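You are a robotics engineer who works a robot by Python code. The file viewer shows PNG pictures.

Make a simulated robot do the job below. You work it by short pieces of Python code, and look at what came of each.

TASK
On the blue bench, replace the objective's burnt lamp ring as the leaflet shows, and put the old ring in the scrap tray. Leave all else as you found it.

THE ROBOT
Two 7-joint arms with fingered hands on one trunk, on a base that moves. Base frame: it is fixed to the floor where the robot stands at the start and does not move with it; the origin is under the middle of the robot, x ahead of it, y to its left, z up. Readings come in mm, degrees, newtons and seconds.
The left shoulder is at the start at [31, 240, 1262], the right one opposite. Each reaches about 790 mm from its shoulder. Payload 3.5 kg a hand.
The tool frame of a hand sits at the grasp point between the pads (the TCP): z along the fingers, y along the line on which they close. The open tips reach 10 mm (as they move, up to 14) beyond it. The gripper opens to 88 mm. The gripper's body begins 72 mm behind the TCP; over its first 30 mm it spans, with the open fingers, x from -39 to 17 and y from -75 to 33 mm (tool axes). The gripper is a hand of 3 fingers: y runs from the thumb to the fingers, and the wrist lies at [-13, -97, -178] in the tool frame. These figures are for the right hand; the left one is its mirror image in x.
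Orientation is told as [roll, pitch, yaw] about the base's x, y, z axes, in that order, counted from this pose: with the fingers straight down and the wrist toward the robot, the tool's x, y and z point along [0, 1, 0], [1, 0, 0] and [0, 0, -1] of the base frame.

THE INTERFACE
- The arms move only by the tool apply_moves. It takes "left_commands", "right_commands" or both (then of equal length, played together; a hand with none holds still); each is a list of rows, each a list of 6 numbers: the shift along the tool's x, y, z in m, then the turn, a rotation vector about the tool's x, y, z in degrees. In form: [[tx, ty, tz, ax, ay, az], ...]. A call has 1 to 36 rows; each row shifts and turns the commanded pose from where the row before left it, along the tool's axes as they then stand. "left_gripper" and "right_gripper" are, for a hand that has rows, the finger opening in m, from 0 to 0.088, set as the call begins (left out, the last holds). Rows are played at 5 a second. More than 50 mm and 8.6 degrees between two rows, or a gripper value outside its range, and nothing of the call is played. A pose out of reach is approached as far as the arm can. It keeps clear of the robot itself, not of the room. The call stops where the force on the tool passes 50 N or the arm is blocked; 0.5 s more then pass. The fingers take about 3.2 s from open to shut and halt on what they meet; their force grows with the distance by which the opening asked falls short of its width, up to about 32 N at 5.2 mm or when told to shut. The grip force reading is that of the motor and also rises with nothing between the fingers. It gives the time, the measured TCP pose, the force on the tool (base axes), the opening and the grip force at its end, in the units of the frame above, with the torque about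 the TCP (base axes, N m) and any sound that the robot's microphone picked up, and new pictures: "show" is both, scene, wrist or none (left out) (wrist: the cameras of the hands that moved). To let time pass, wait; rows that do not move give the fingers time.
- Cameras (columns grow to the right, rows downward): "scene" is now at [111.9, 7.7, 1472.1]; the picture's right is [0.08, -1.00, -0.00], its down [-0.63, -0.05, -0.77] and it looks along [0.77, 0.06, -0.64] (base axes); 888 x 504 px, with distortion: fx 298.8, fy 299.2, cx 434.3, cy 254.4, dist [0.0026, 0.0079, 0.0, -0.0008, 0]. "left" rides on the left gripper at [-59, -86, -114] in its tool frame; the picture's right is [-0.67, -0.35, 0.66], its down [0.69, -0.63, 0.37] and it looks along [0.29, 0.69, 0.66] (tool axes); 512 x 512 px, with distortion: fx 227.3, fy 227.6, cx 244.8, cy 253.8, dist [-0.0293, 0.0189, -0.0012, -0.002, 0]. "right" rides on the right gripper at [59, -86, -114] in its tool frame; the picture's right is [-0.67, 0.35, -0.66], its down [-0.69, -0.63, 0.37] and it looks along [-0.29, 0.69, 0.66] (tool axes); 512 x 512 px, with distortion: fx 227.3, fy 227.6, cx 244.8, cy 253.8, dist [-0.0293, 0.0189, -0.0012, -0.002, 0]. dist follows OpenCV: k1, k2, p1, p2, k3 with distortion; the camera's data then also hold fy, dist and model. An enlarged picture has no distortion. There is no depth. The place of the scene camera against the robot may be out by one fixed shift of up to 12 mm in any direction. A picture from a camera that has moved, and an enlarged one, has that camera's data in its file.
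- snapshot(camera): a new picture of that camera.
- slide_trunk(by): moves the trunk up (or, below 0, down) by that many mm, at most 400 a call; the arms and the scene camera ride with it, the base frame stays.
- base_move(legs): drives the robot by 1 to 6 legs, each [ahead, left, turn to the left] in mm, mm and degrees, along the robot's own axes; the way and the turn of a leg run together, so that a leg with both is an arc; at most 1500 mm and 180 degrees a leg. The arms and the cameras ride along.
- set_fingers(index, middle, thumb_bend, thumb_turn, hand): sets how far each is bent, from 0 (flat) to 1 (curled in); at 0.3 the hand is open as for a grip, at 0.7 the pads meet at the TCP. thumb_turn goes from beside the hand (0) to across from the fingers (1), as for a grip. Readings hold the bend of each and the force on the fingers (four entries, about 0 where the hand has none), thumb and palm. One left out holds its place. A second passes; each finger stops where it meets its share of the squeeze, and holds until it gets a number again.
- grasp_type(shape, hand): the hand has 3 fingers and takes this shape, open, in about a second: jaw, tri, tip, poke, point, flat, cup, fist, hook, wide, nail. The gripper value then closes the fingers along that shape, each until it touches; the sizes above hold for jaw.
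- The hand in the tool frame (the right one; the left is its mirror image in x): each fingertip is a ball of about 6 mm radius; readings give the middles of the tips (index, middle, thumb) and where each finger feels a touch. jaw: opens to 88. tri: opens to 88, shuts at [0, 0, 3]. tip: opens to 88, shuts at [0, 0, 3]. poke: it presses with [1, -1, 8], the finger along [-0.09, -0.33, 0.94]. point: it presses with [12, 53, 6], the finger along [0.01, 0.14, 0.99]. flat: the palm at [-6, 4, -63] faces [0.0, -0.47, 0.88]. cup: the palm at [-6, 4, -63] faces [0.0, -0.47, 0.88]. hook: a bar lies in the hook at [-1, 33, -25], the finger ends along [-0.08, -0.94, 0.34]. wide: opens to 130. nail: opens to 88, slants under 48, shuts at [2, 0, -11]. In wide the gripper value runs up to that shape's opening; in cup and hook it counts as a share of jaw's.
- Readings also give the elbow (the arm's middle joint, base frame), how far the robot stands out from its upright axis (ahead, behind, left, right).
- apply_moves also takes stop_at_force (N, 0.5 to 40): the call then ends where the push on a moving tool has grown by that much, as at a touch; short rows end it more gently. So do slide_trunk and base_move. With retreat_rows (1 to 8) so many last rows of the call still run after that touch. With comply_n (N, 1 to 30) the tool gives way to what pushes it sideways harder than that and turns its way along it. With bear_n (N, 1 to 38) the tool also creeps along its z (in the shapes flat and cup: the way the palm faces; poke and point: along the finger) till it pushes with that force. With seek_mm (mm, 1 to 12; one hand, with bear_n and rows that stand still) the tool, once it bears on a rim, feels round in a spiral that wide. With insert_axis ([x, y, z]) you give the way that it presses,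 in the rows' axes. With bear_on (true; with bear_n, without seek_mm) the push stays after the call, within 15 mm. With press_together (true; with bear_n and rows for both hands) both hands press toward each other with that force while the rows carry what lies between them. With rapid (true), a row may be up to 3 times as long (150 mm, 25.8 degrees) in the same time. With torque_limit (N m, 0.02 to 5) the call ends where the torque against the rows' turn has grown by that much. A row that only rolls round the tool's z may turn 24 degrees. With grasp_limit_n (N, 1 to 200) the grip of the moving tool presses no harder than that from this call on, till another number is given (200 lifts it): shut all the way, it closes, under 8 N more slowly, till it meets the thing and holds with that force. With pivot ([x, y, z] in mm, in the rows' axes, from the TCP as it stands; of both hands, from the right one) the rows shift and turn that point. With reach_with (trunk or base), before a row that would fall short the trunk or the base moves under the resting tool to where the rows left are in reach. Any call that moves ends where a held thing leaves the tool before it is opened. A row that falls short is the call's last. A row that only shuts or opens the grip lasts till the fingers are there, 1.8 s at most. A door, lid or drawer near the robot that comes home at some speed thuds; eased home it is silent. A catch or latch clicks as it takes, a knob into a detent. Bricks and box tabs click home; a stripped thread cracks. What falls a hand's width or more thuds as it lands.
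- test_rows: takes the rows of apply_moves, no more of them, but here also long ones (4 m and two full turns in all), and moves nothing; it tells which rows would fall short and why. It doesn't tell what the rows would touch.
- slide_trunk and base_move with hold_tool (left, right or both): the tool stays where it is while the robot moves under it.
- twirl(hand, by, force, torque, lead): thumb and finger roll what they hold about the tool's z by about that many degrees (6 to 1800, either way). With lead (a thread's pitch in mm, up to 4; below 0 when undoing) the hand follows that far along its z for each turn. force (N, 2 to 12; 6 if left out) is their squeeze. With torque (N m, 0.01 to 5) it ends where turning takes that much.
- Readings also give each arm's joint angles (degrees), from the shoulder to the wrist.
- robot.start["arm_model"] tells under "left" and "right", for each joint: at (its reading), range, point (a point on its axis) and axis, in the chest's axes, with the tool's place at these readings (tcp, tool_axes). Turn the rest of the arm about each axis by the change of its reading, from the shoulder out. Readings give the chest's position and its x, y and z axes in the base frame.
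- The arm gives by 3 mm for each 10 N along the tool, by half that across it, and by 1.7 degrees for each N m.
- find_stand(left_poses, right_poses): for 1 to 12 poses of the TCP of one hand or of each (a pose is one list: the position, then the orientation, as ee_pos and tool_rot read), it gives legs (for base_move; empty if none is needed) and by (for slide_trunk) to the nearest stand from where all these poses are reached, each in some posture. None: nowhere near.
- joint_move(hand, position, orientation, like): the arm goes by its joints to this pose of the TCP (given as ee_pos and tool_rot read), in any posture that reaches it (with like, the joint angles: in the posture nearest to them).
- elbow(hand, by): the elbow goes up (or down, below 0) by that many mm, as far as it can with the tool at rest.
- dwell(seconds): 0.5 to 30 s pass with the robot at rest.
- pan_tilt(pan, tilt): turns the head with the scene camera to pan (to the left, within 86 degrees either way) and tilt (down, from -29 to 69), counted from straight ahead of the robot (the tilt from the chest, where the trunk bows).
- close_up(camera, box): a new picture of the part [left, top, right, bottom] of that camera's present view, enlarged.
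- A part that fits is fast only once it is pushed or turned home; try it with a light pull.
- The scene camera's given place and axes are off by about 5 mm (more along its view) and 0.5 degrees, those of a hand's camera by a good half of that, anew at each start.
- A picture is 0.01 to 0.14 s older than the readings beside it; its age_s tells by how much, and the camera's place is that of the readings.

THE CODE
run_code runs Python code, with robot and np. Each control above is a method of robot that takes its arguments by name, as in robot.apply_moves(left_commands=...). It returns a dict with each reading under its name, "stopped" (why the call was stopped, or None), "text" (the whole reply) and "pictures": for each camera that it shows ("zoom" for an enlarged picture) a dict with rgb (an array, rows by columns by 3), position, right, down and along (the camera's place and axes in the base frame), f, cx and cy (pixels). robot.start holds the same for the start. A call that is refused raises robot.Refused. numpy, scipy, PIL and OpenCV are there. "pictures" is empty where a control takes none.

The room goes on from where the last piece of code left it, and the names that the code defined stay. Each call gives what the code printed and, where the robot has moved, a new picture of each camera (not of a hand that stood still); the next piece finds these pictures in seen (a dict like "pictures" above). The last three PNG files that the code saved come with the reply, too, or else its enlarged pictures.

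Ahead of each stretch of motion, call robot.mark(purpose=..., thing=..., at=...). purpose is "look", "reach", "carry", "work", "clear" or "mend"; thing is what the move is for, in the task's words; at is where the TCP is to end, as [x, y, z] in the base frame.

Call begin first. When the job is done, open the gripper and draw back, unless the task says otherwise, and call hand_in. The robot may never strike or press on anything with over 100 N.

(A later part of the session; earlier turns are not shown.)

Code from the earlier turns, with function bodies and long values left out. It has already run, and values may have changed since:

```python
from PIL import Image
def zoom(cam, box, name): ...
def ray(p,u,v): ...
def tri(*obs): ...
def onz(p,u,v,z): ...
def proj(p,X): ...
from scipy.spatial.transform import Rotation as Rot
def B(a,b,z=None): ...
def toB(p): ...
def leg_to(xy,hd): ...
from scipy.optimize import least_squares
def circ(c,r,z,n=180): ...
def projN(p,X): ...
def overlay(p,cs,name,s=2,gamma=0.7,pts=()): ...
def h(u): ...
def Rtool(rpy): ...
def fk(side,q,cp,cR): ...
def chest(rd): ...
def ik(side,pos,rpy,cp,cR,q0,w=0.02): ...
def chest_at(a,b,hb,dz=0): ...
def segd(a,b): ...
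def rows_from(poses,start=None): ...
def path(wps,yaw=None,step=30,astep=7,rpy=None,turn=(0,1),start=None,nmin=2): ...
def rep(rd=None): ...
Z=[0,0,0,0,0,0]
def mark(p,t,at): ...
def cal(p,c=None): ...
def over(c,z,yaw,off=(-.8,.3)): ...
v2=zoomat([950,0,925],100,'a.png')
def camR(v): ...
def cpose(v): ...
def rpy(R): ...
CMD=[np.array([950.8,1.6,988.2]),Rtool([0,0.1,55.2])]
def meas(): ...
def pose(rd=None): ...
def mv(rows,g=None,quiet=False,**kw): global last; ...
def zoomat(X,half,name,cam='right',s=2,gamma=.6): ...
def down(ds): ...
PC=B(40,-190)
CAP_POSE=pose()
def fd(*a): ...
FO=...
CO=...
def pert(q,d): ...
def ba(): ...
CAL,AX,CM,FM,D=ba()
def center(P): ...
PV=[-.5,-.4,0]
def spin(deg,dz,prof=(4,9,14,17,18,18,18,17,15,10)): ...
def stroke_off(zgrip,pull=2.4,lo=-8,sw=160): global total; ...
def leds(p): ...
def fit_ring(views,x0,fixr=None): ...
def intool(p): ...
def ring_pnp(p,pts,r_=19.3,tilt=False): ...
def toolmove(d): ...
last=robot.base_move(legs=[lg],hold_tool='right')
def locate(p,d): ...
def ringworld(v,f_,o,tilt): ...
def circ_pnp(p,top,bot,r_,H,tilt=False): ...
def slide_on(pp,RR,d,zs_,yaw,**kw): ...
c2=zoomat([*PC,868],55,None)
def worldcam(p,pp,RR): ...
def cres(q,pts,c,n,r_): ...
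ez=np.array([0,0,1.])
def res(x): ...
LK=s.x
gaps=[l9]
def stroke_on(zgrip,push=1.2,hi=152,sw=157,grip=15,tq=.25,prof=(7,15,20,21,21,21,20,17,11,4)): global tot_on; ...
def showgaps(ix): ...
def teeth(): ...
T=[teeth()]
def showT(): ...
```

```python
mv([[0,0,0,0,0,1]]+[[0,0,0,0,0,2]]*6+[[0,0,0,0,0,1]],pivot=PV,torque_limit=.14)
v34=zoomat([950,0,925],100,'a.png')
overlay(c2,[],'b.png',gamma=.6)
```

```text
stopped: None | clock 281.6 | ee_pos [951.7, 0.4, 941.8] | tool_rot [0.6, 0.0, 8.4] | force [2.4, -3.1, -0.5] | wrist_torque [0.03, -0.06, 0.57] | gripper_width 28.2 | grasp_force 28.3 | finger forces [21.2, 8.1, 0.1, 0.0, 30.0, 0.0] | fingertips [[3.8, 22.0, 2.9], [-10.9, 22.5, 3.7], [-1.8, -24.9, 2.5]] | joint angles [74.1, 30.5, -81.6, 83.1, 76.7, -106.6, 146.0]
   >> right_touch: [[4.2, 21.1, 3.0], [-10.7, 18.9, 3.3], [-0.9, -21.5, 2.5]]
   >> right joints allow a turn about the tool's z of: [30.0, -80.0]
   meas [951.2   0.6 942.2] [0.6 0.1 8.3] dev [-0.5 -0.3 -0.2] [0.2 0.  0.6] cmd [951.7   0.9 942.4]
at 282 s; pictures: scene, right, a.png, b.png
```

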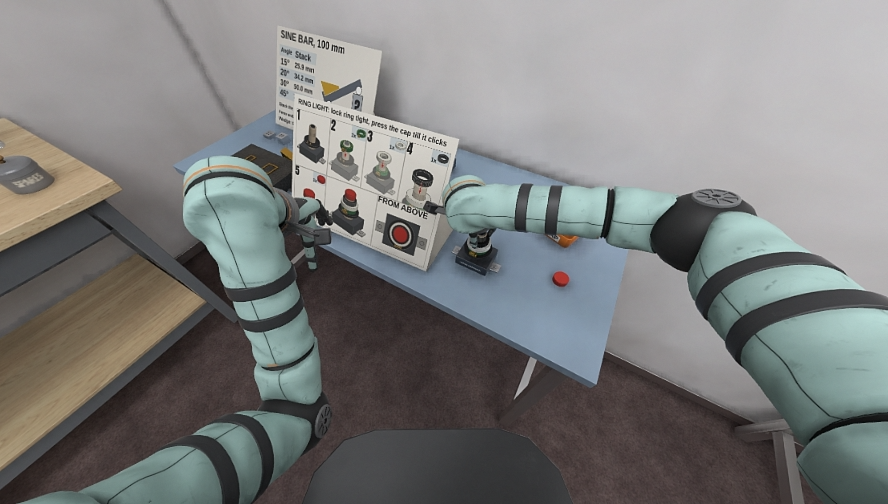

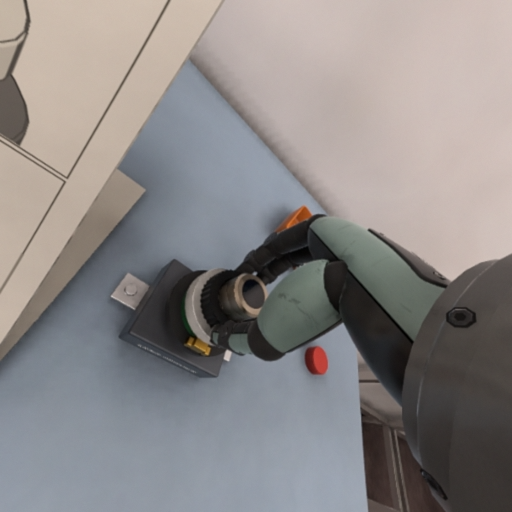

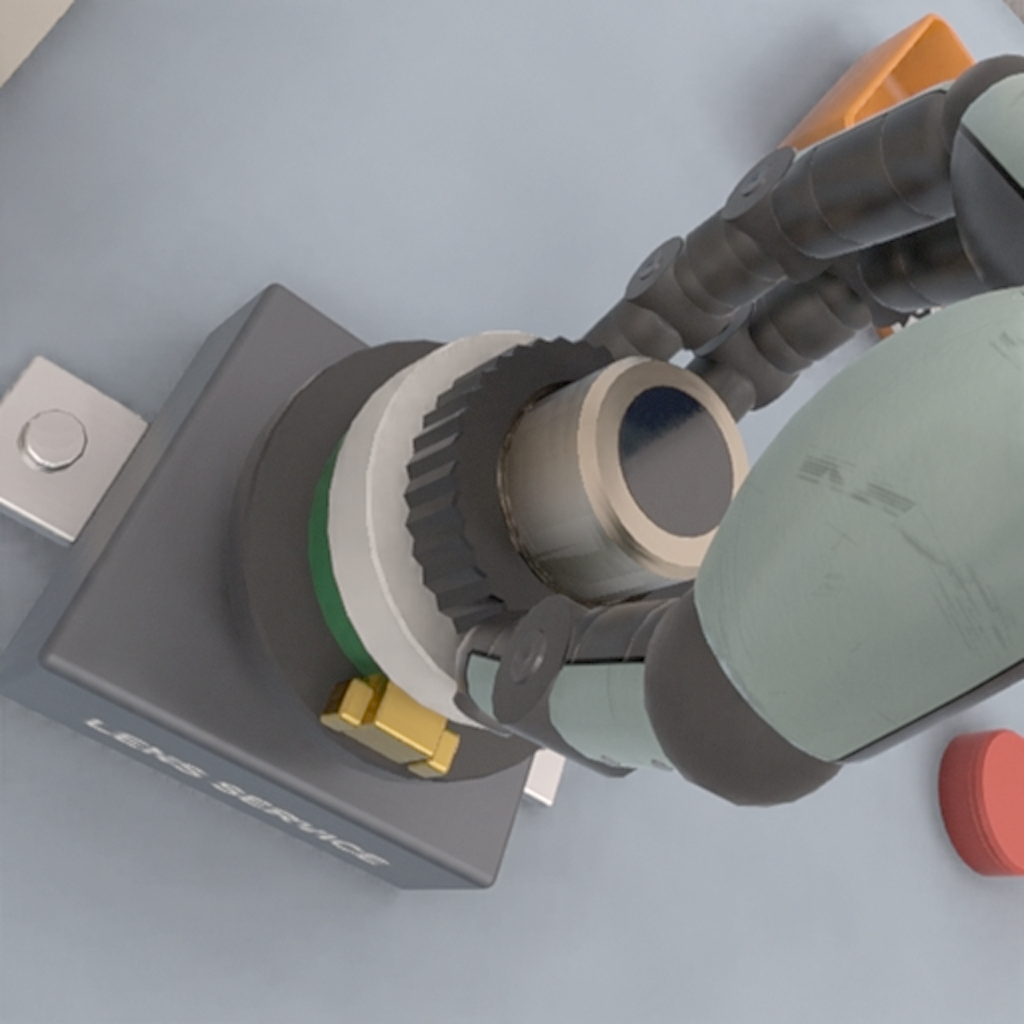

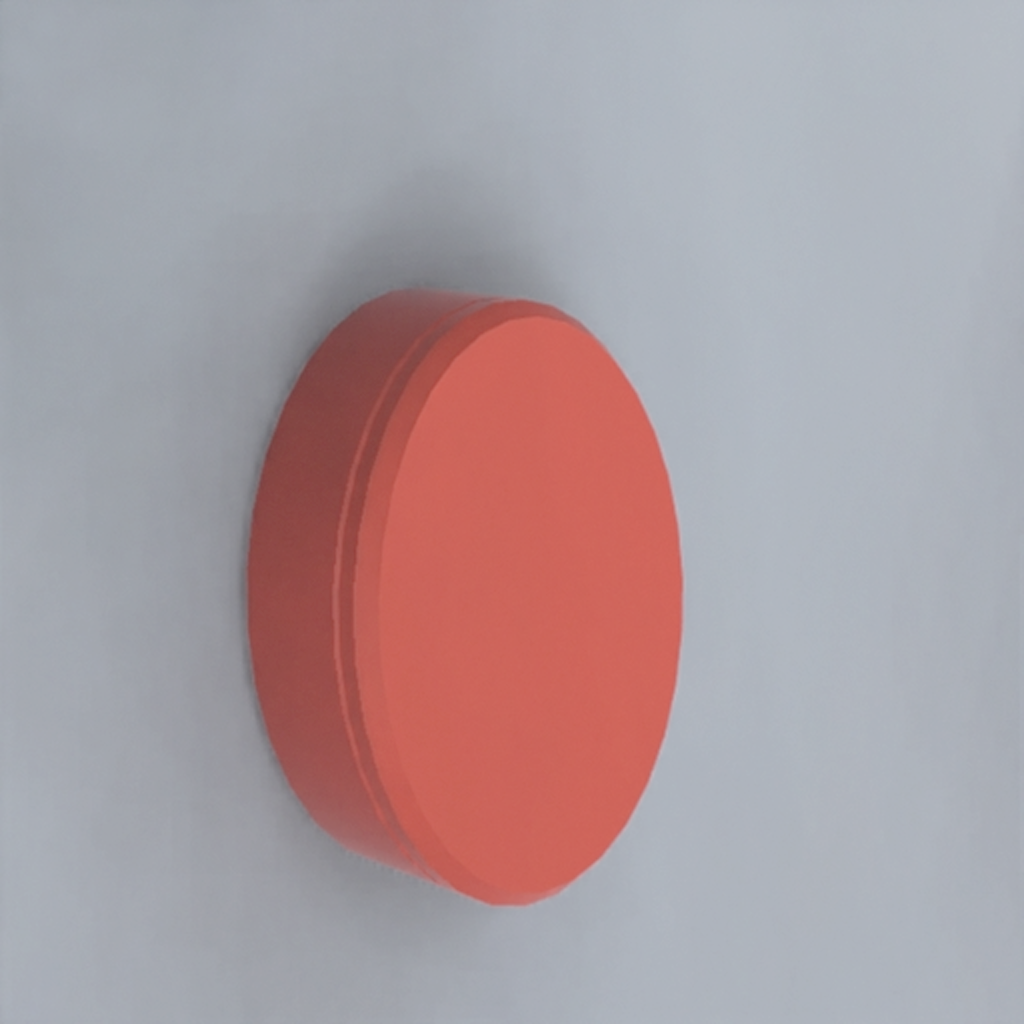

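```python
mark('clear','lock ring',[951,1,985])
mv([Z],g=54,quiet=True)
t=CAP_POSE[0]+[0,0,2.7]
mark('reach','red cap',t)
rows=path([[951.5,.7,972],[951.5,.7,996],[1000,-90,995],[t[0],t[1],950],[t[0],t[1],893]],yaw=50,step=34,turn=(.12,.92))
print(robot.test_rows(right_commands=rows)['text'])
mv(rows,g=52)
c3=zoomat([*PC,868],80,'a.png')
s13=zoomat([951,0,935],26,'b.png',cam='scene',s=1)
```

```text
every row is in reach
right fingertips at the last pose, as now bent (base frame): [[1064.0, -143.0, 889.0], [1074.0, -153.0, 890.0], [1024.0, -198.0, 891.0]]
stopped: None | clock 285.9 | ee_pos [1047.5, -171.8, 894.1] | tool_rot [0.1, 0.1, 49.7] | force [0.0, -0.2, 0.3] | wrist_torque [0.0, 0.0, -0.02] | gripper_width 52.4 | grasp_force 0.1 | finger forces [0.0, 0.0, 0.0, 0.0, 0.0, 0.1] | fingertips [[4.4, 31.9, 3.8], [-8.8, 31.7, 2.9], [0.4, -33.3, 2.9]] | joint angles [52.8, 69.5, -78.5, 105.3, 46.0, -51.4, 86.3]
   >> right joints allow a turn about the tool's z of: [70.0, -30.0]
   meas [1047.5 -173.   892.5] [ 0.1  0.1 49.7] dev [ 1.4 -0.7 -0.5] [ 0.   0.1 -0.3] cmd [1046.7 -172.6  892.8]
at 286 s; pictures: scene, right, a.png, b.png
```

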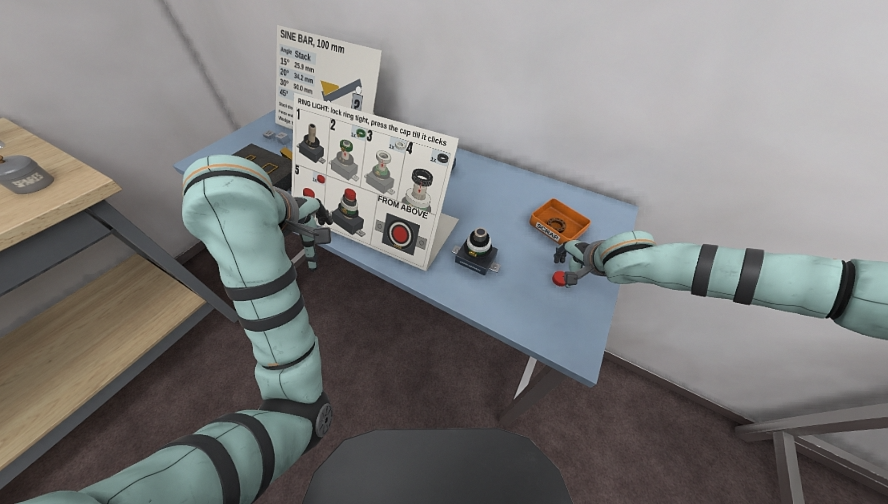

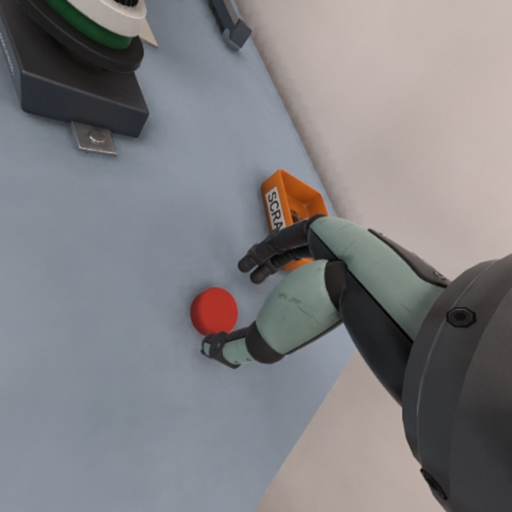

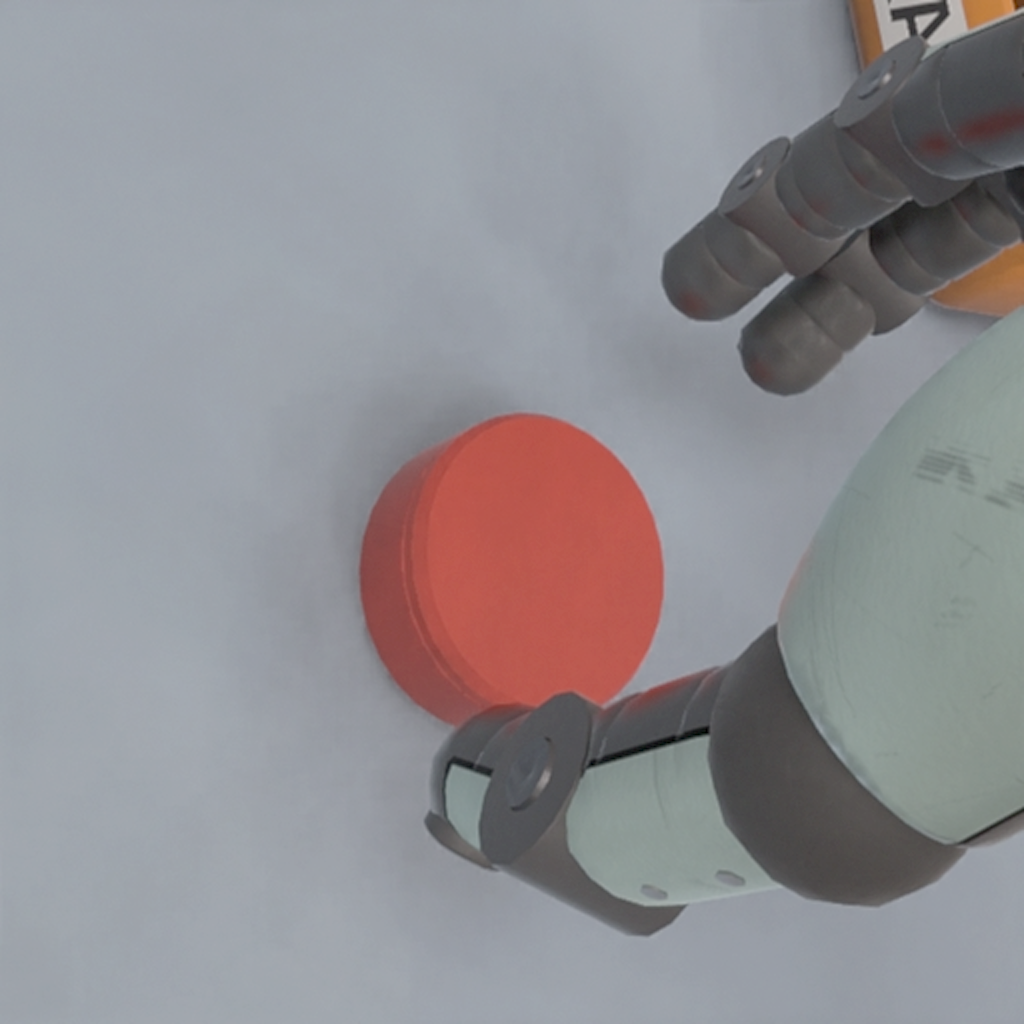

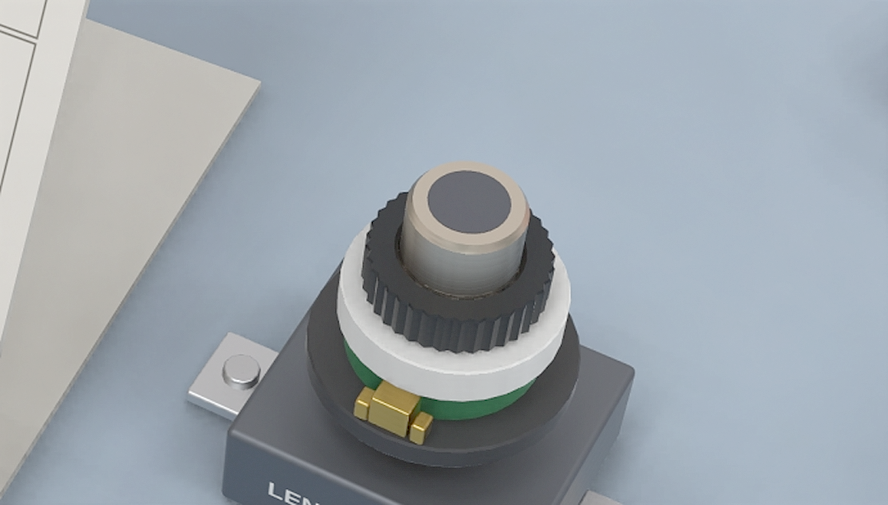

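```python
d2=CO[2][1];x2=circ_pnp(v2,d2['capt'],d2['capb'],17.3,11.3)
p_,R_=locate(v2,FO[2][1]);print('ref',p_,p_+R_@x2[:3])
xc=circ_pnp(c3,[(412,550),(425,620),(462,678),(425,485),(470,430),(525,413),(580,430),(630,475),(658,535),(663,590),(645,655)],[(360,575),(372,640),(405,692),(445,720),(370,515)],17.3,11.3)
d=xc[:3]-[-.5,-.5,-2.0];print(d)
assert np.hypot(*d[:2])<4 and abs(d[2]-22)<3
mv(path([toolmove([d[0],d[1],9]),toolmove(d)],yaw=50,step=5),g=45,stop_at_force=3)
mv([Z],g=0,grasp_limit_n=28)
mark('carry','red cap',[950.6,.5,961])
t=over(AX,980,55,off=(-.3,-1))
mv(path([[*CMD[0][:2],950],[1000,-90,995],[t[0]+3,t[1]-5,992],t],yaw=55,step=32))
v35=zoomat([950,0,935],100,'a.png')
s14=zoomat([951,0,958],22,'b.png',cam='scene',s=1)
```

```text
[ 0.8 -1.3 -4.3 -0.  -0. ] 0.31
ref [951.2   0.5 959.8] [949.9  -0.1 964.1]
[-1.4 -1.6 20.4 -0.  -0. ] 0.1
[-0.9 -1.1 22.4]
stopped: None | clock 287.8 | ee_pos [1047.2, -173.2, 870.2] | tool_rot [0.1, 0.1, 49.7] | force [0.4, 0.3, 0.6] | wrist_torque [0.0, 0.01, -0.01] | gripper_width 44.8 | grasp_force 0.0 | finger forces [0.0, 0.0, 0.1, 0.0, 0.0, 0.1] | fingertips [[5.6, 28.5, 4.1], [-9.1, 27.7, 3.1], [0.0, -28.6, 2.5]] | joint angles [50.4, 67.1, -78.4, 102.2, 42.6, -49.6, 86.6]
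   >> right joints allow a turn about the tool's z of: [80.0, -30.0]
   meas [1047.9 -173.4  870.3] [ 0.1  0.  49.6] dev [ 1.3  0.6 -0.2] [ 0.   0.1 -0.4] cmd [1047.1 -173.8  870.4]
stopped: None | clock 289.3 | ee_pos [1047.2, -173.2, 870.3] | tool_rot [0.1, 0.1, 49.7] | force [0.5, 0.3, 0.0] | wrist_torque [0.02, -0.02, -0.01] | gripper_width 22.1 | grasp_force 27.3 | finger forces [15.4, 8.8, 0.1, 0.1, 26.0, 0.1] | fingertips [[7.0, 16.8, 2.9], [-8.9, 18.9, 2.6], [-0.2, -20.2, 1.4]] | joint angles [50.4, 67.1, -78.4, 102.2, 42.6, -49.6, 86.6]
   >> right_mean force: [0.08, 0.02, -0.22]
   >> right_touch: [[5.7, 14.8, 2.9], [-7.6, 16.0, 2.7], [-0.3, -17.7, 0.9]]
   >> right joints allow a turn about the tool's z of: [80.0, -30.0]
   meas [1048.1 -173.4  870.3] [ 0.1  0.  49.6] dev [ 1.   0.4 -0.1] [ 0.   0.  -0.2] cmd [1047.4 -173.7  870.4]
stopped: None | clock 292.1 | ee_pos [950.9, 1.0, 982.0] | tool_rot [0.0, -0.2, 54.7] | force [-0.1, -0.7, -0.7] | wrist_torque [-0.03, 0.01, 0.03] | gripper_width 20.7 | grasp_force 27.7 | finger forces [17.6, 9.8, 0.1, 0.0, 27.2, 0.0] | fingertips [[4.5, 17.3, 4.0], [-9.3, 18.5, 3.2], [5.0, -20.6, 2.1]] | joint angles [73.3, 45.5, -78.6, 96.7, 64.9, -72.9, 91.7]
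   >> right_touch: [[4.2, 15.2, 4.1], [-8.5, 13.6, 3.6], [3.5, -17.0, 1.6]]
   >> right joints allow a turn about the tool's z of: [70.0, -120.0]
   meas [950.4   1.2 981.5] [-0.1 -0.2 54.7] dev [-0.5 -0.   1.5] [ 0.1 -0.2 -0.3] cmd [950.7   1.3 980.5]
at 292 s; pictures: scene, right, a.png, b.png
```

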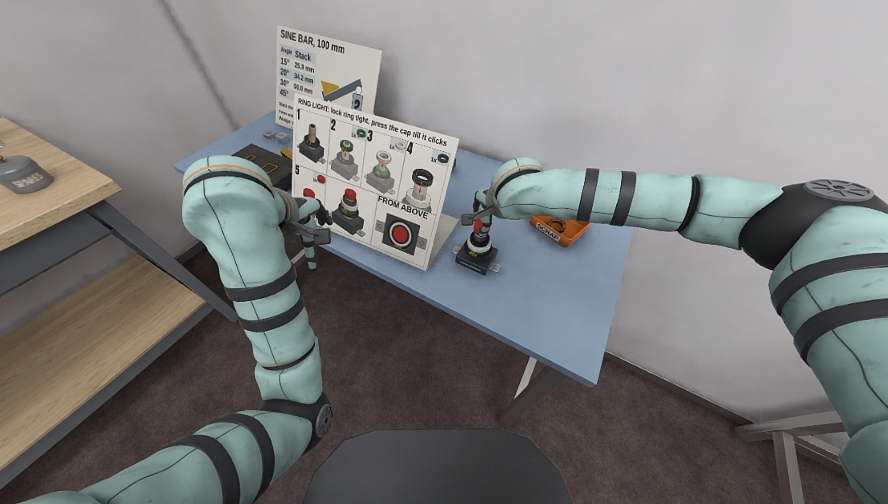

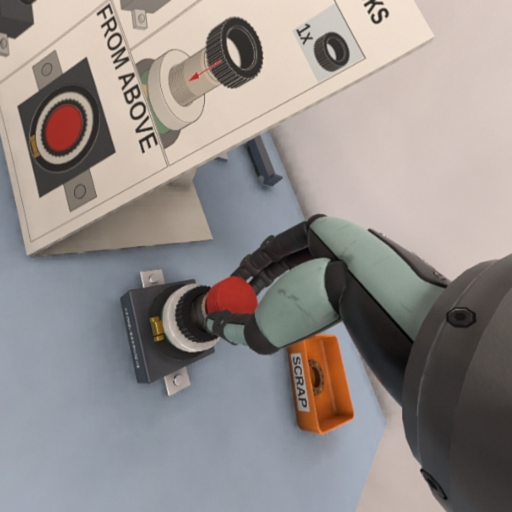

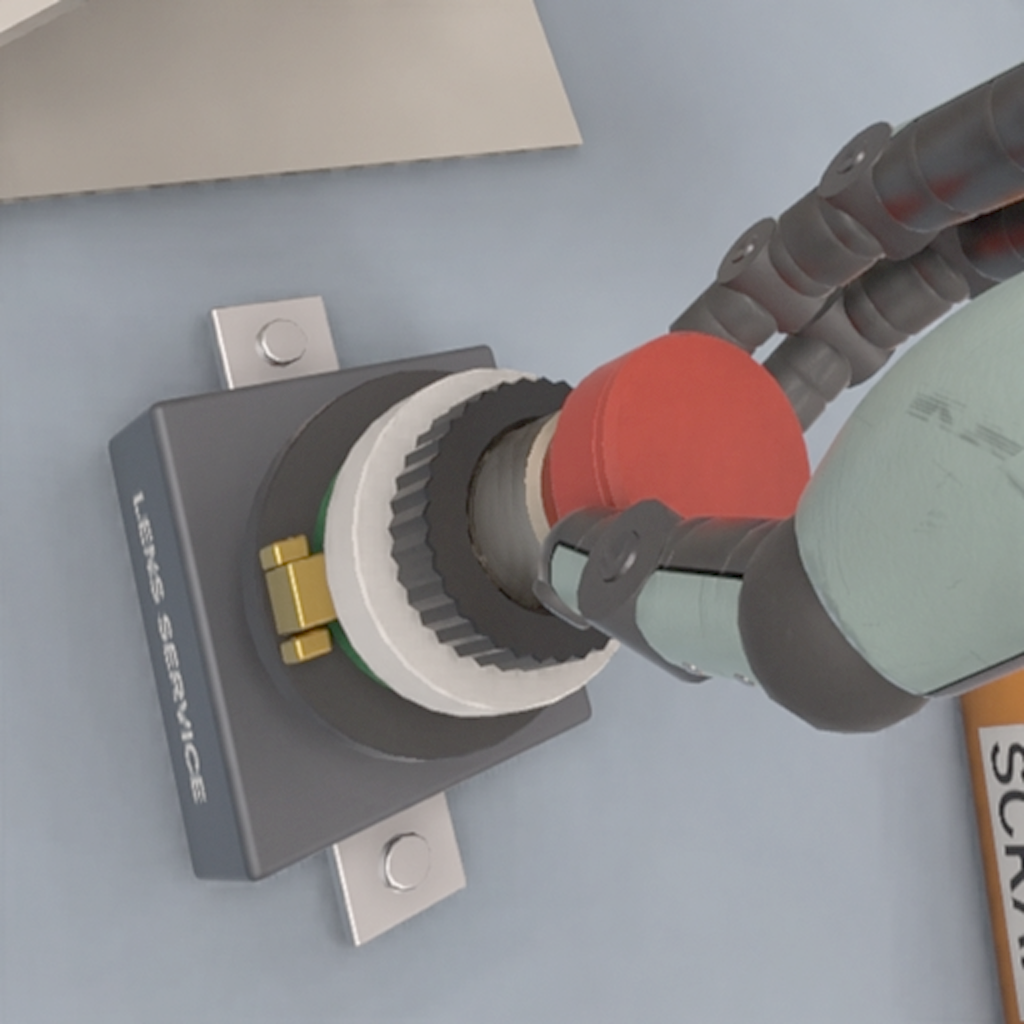

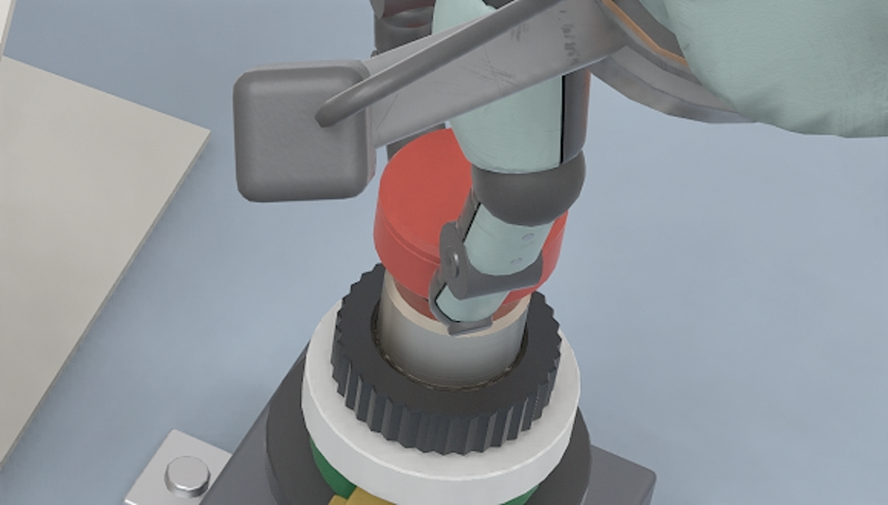

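```python
k3=zoomat(CMD[0]-[0,0,8],55,'a.png')
s15=zoomat([951,0,952],22,'b.png',cam='scene',s=2)
l10=zoom('left',[425,0,512,110],'c.png')
```

```text
at 292 s; pictures: a.png, b.png, c.png
```

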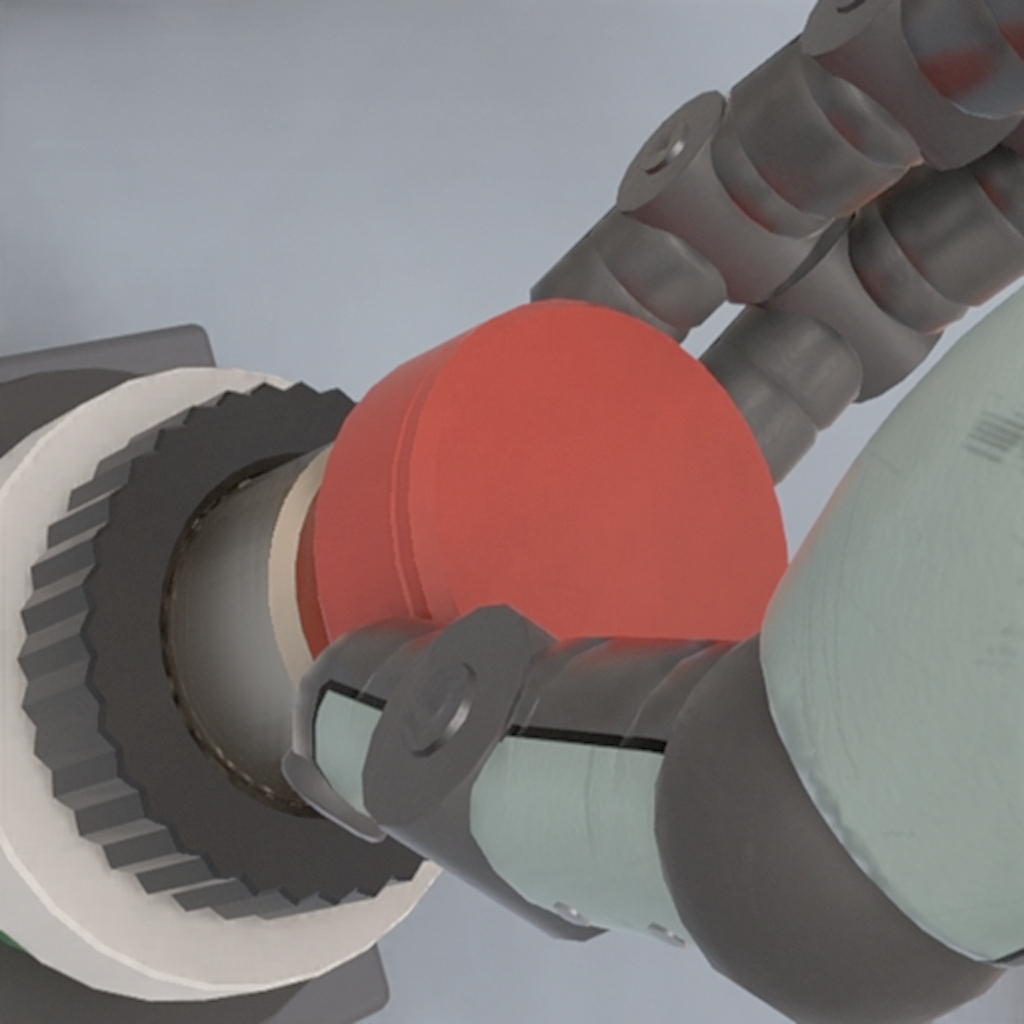

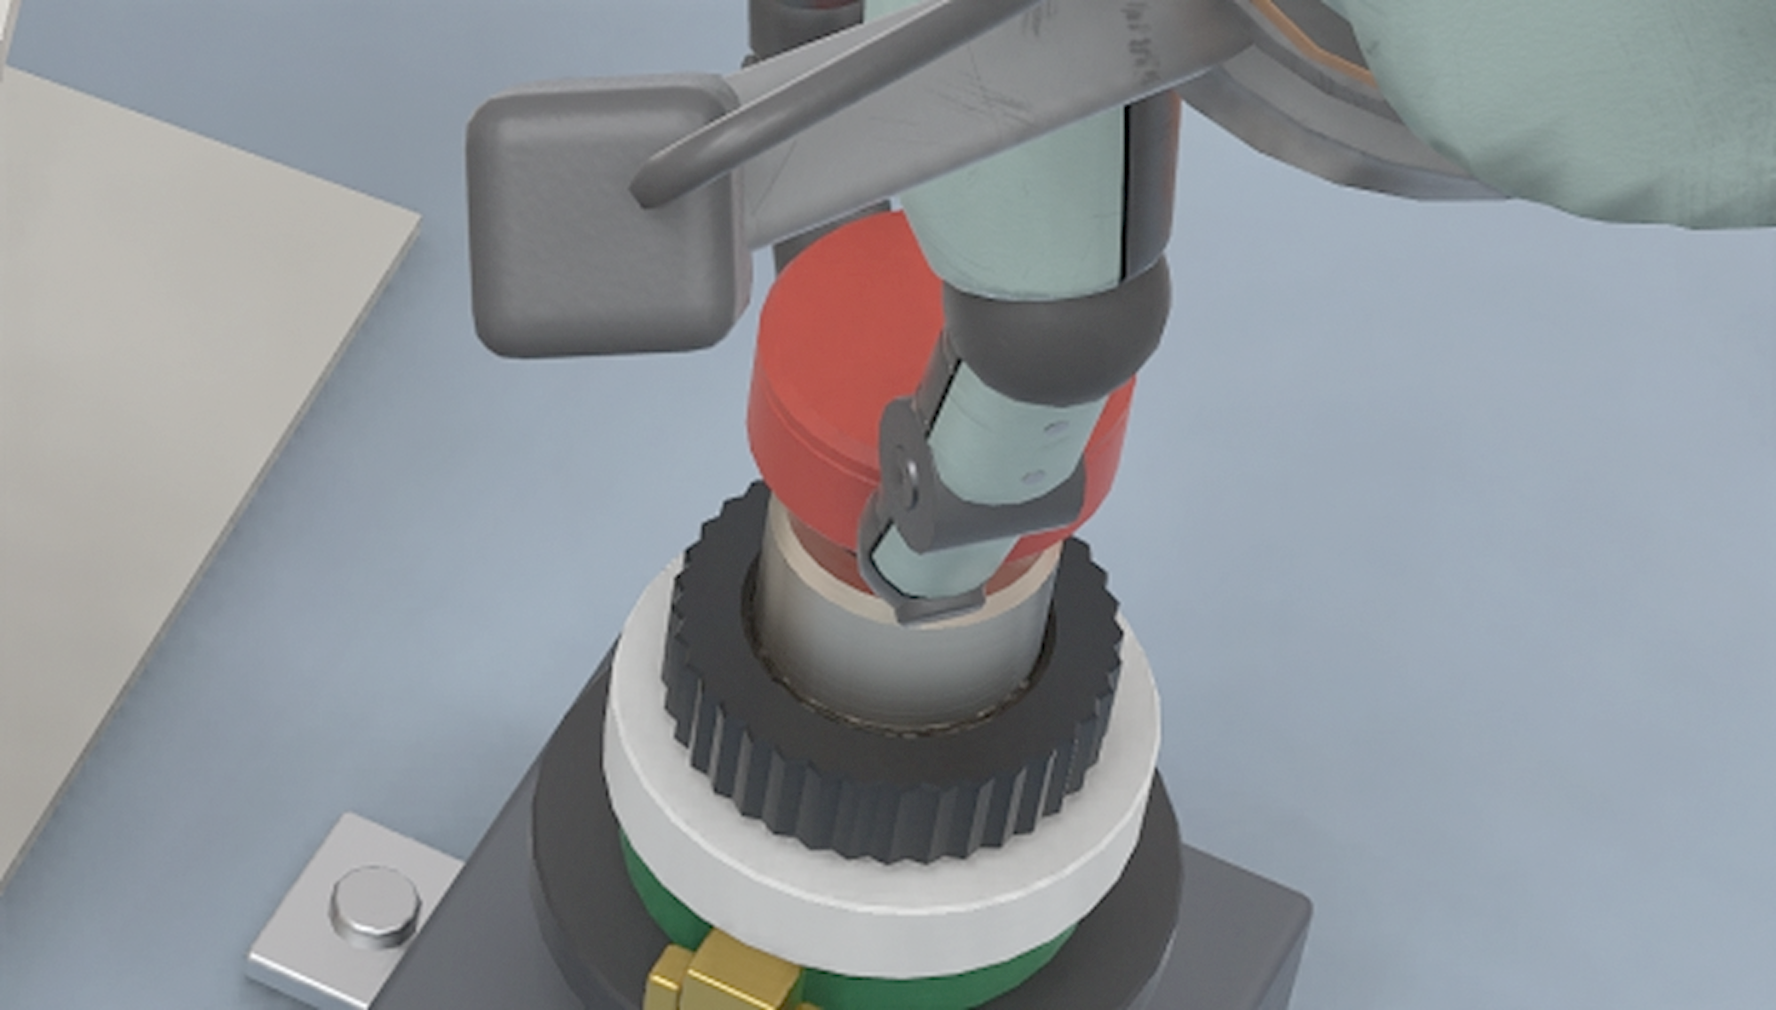

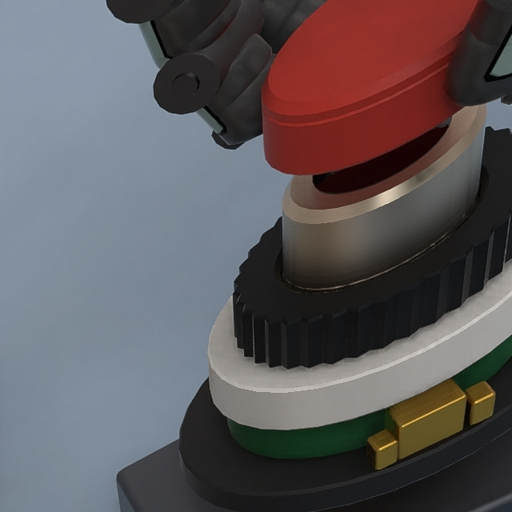

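```python
f35=fd((408,860),(285,341),(357,946),(467,884),(213,309),(321,295),(254,880),(153,405),(196,877),(108,445),(582,144))
pp,RR=locate(v35,f35);qh=worldcam(k3,pp,RR)
ht=[(407,500),(414,560),(432,615),(418,420),(455,350),(510,310),(555,299),(630,316),(700,365),(755,440),(787,545)];hb=[(313,550),(318,600),(329,640),(320,485),(345,422)]
st=[(762,320),(790,262),(840,227),(895,211),(778,400),(820,440),(875,467)];sbt=[(748,425),(765,482),(805,522),(855,550),(1030,556),(1075,530),(1112,480)]
def res(x):
    q=dict(s15);q['position']=s15['position']+x[:3];c=x[3:6];n=Rot.from_rotvec([x[6],x[7],0],degrees=True).apply(ez)
    o=cres(q,[(610,700),(650,800),(740,872),(880,912),(1020,885),(1120,810),(1160,720),(1135,635),(650,585)],np.r_[AX,933],ez,26.7)
    o+=cres(q,[(769,530),(800,578),(850,612),(920,628),(990,618),(1040,588)],np.r_[AX,960.7],ez,x[10])
    o+=list((proj(q,FM['sL'])-h((376,899)))/6)
    o+=cres(q,st,c,n,x[8])+cres(q,sbt,c-n*x[9],n,x[8])+cres(qh,ht,c,n,x[8])+cres(qh,hb,c-n*x[9],n,x[8])
    return o+list((x[:3]-LK[:3])/20)
s=least_squares(res,[5,6,-2,950,0,983,0,0,17.3,11.3,14]);print(s.x.round(2).tolist(),np.std(s.fun));CP=s.x
n=Rot.from_rotvec([CP[6],CP[7],0],degrees=True).apply(ez);cb=CP[3:6]-n*CP[9];print(pp,rpy(RR),'bottom',cb,'in tool',RR.T@(cb-pp))
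```

```text
[5.32, 6.2, -2.46, 949.59, -0.33, 984.62, -1.13, -0.6, 17.26, 11.71, 14.76] 0.2093404441975665
[950.4   0.8 981.2] [-0.  -0.2 54.7] bottom [949.7  -0.6 972.9] in tool [-0.3 -1.5  8.3]
at 292 s; pictures: none, as the robot has not moved
```

```python
mark('work','red cap',[951.3,1.7,960])
slide_on(pp,RR,np.array([.9,.9]),[979,976,973,970.5,968,965.5,963,961,959,957.5,956,954.5,953,951.5],55,stop_at_force=22)
v36=zoomat([950,0,925],100,'a.png')
l11=zoom('left',[380,0,512,160],'c.png');overlay(l11,[],'c.png',gamma=.55)
```

```text
stopped: None | clock 295.4 | ee_pos [949.1, 4.4, 956.4] | tool_rot [0.1, -0.4, 55.5] | force [-1.8, 1.0, 13.5] | wrist_torque [-0.01, 0.02, 0.06] | gripper_width 22.3 | grasp_force 28.4 | finger forces [17.9, 10.2, 0.1, 0.1, 26.2, 0.0] | fingertips [[3.9, 15.4, 2.8], [-9.1, 17.5, 2.1], [5.0, -20.6, 2.1]] | joint angles [70.7, 43.4, -79.0, 93.5, 61.2, -69.5, 89.8]
   >> right_touch: [[2.8, 12.4, 2.5], [-7.9, 13.5, 1.9], [3.6, -17.7, 1.8]]
   >> right joints allow a turn about the tool's z of: [100.0, -110.0]
   >> heard: snap
   meas [949.1   4.4 955.8] [ 0.1 -0.4 55.5] dev [-2.1  2.7  4.3] [ 0.4 -0.1  0.5] cmd [951.3   1.7 951.5]
at 295 s; pictures: scene, right, a.png, c.png
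```

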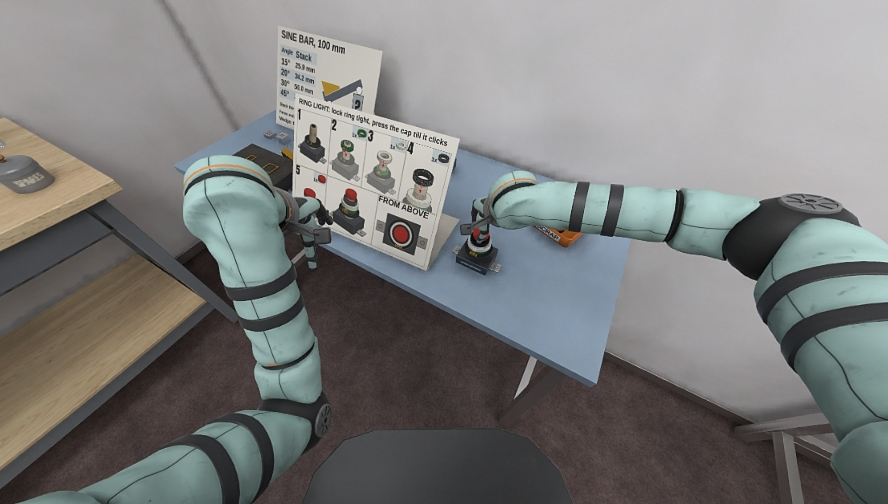

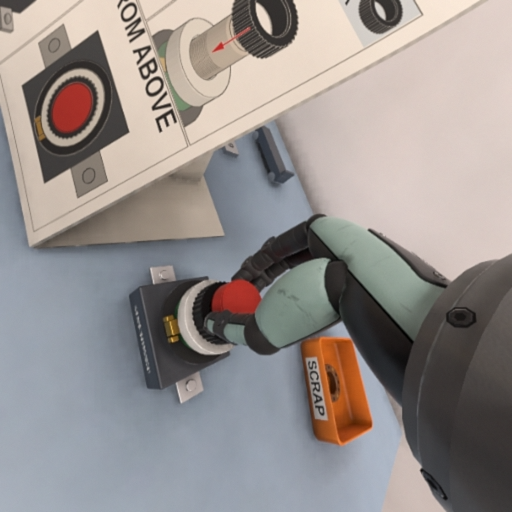

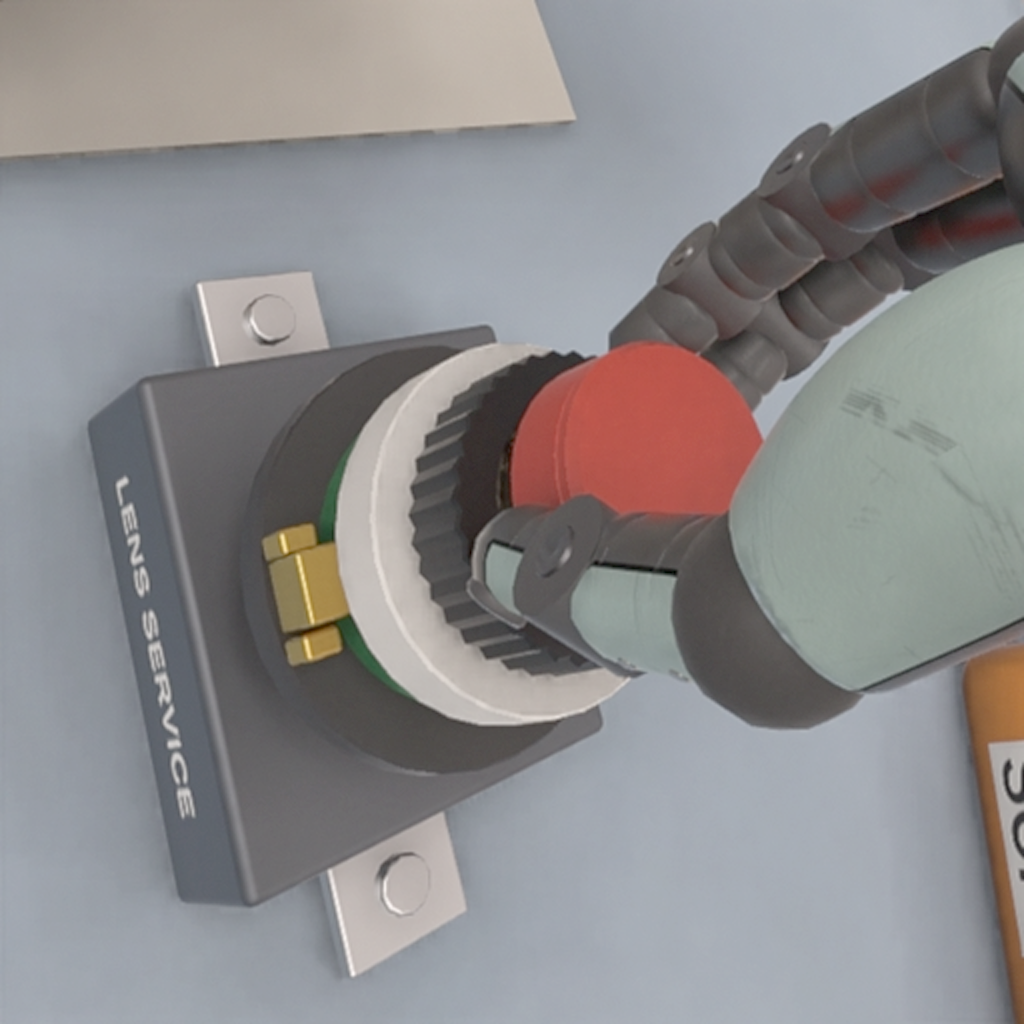

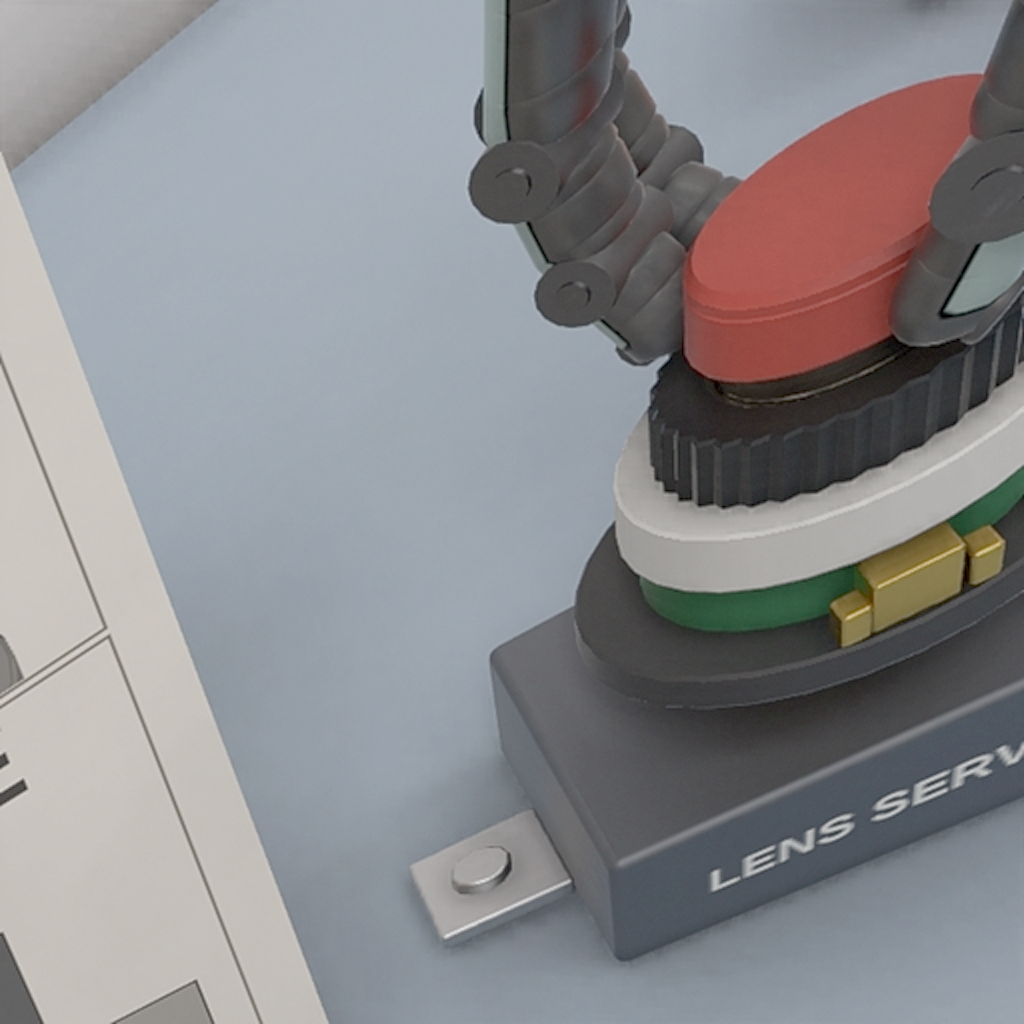

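```python
mark('work','red cap',[951,2,959])
mv(down([-2,-2.5,-2,-1])+[Z,Z])
fz=last['right_mean force'][2]
if fz>-1.8:
    dz=min(3,(fz+2.5)*.5);mv(down([-dz/2]*2)+[Z,Z])
l12=zoom('left',[380,0,512,160],'c.png');overlay(l12,[],'c.png',gamma=.55)
```

```text
stopped: None | clock 296.9 | ee_pos [947.2, 11.6, 959.0] | tool_rot [0.1, -0.3, 55.7] | force [-2.0, 23.3, -1.4] | wrist_torque [0.04, -0.01, 0.18] | gripper_width 11.4 | grasp_force 28.3 | finger forces [26.2, 9.4, 0.0, 0.0, 0.1, 0.0] | fingertips [[3.4, 7.7, 2.4], [-10.5, 13.1, 2.5], [9.8, 7.1, -5.7]] | joint angles [71.0, 43.6, -78.8, 94.3, 61.4, -70.0, 90.3]
   >> right_mean force: [-4.49, 22.96, -1.7]
   >> right_touch: [[4.2, 7.4, 1.5], [-9.9, 10.0, 3.5], -]
   >> right joints allow a turn about the tool's z of: [70.0, -110.0]
   >> heard: pop
   meas [948.4  11.  959.8] [ 0.2 -0.4 55.7] dev [-2.9  9.3  0.8] [ 0.4 -0.   0.7] cmd [951.3   1.7 959. ]
stopped: None | clock 297.8 | ee_pos [947.3, 11.4, 959.0] | tool_rot [0.1, -0.3, 55.7] | force [-3.0, 24.2, -0.9] | wrist_torque [0.09, 0.02, 0.13] | gripper_width 11.2 | grasp_force 27.8 | finger forces [26.9, 9.4, 0.0, 0.0, 0.0, 0.0] | fingertips [[3.4, 7.7, 2.4], [-9.6, 13.0, 3.3], [9.8, 7.1, -5.7]] | joint angles [71.0, 43.6, -78.8, 94.3, 61.3, -70.0, 90.3]
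   >> right_mean force: [-2.69, 24.0, -1.15]
   >> right_touch: [[4.2, 6.7, 1.2], [-9.6, 9.8, 3.3], -]
   >> right joints allow a turn about the tool's z of: [70.0, -110.0]
   meas [948.5  10.8 960. ] [ 0.2 -0.4 55.7] dev [-2.7  9.   0.6] [ 0.5 -0.   0.7] cmd [951.3   1.7 959.4]
at 298 s; pictures: scene, right, left, c.png
```

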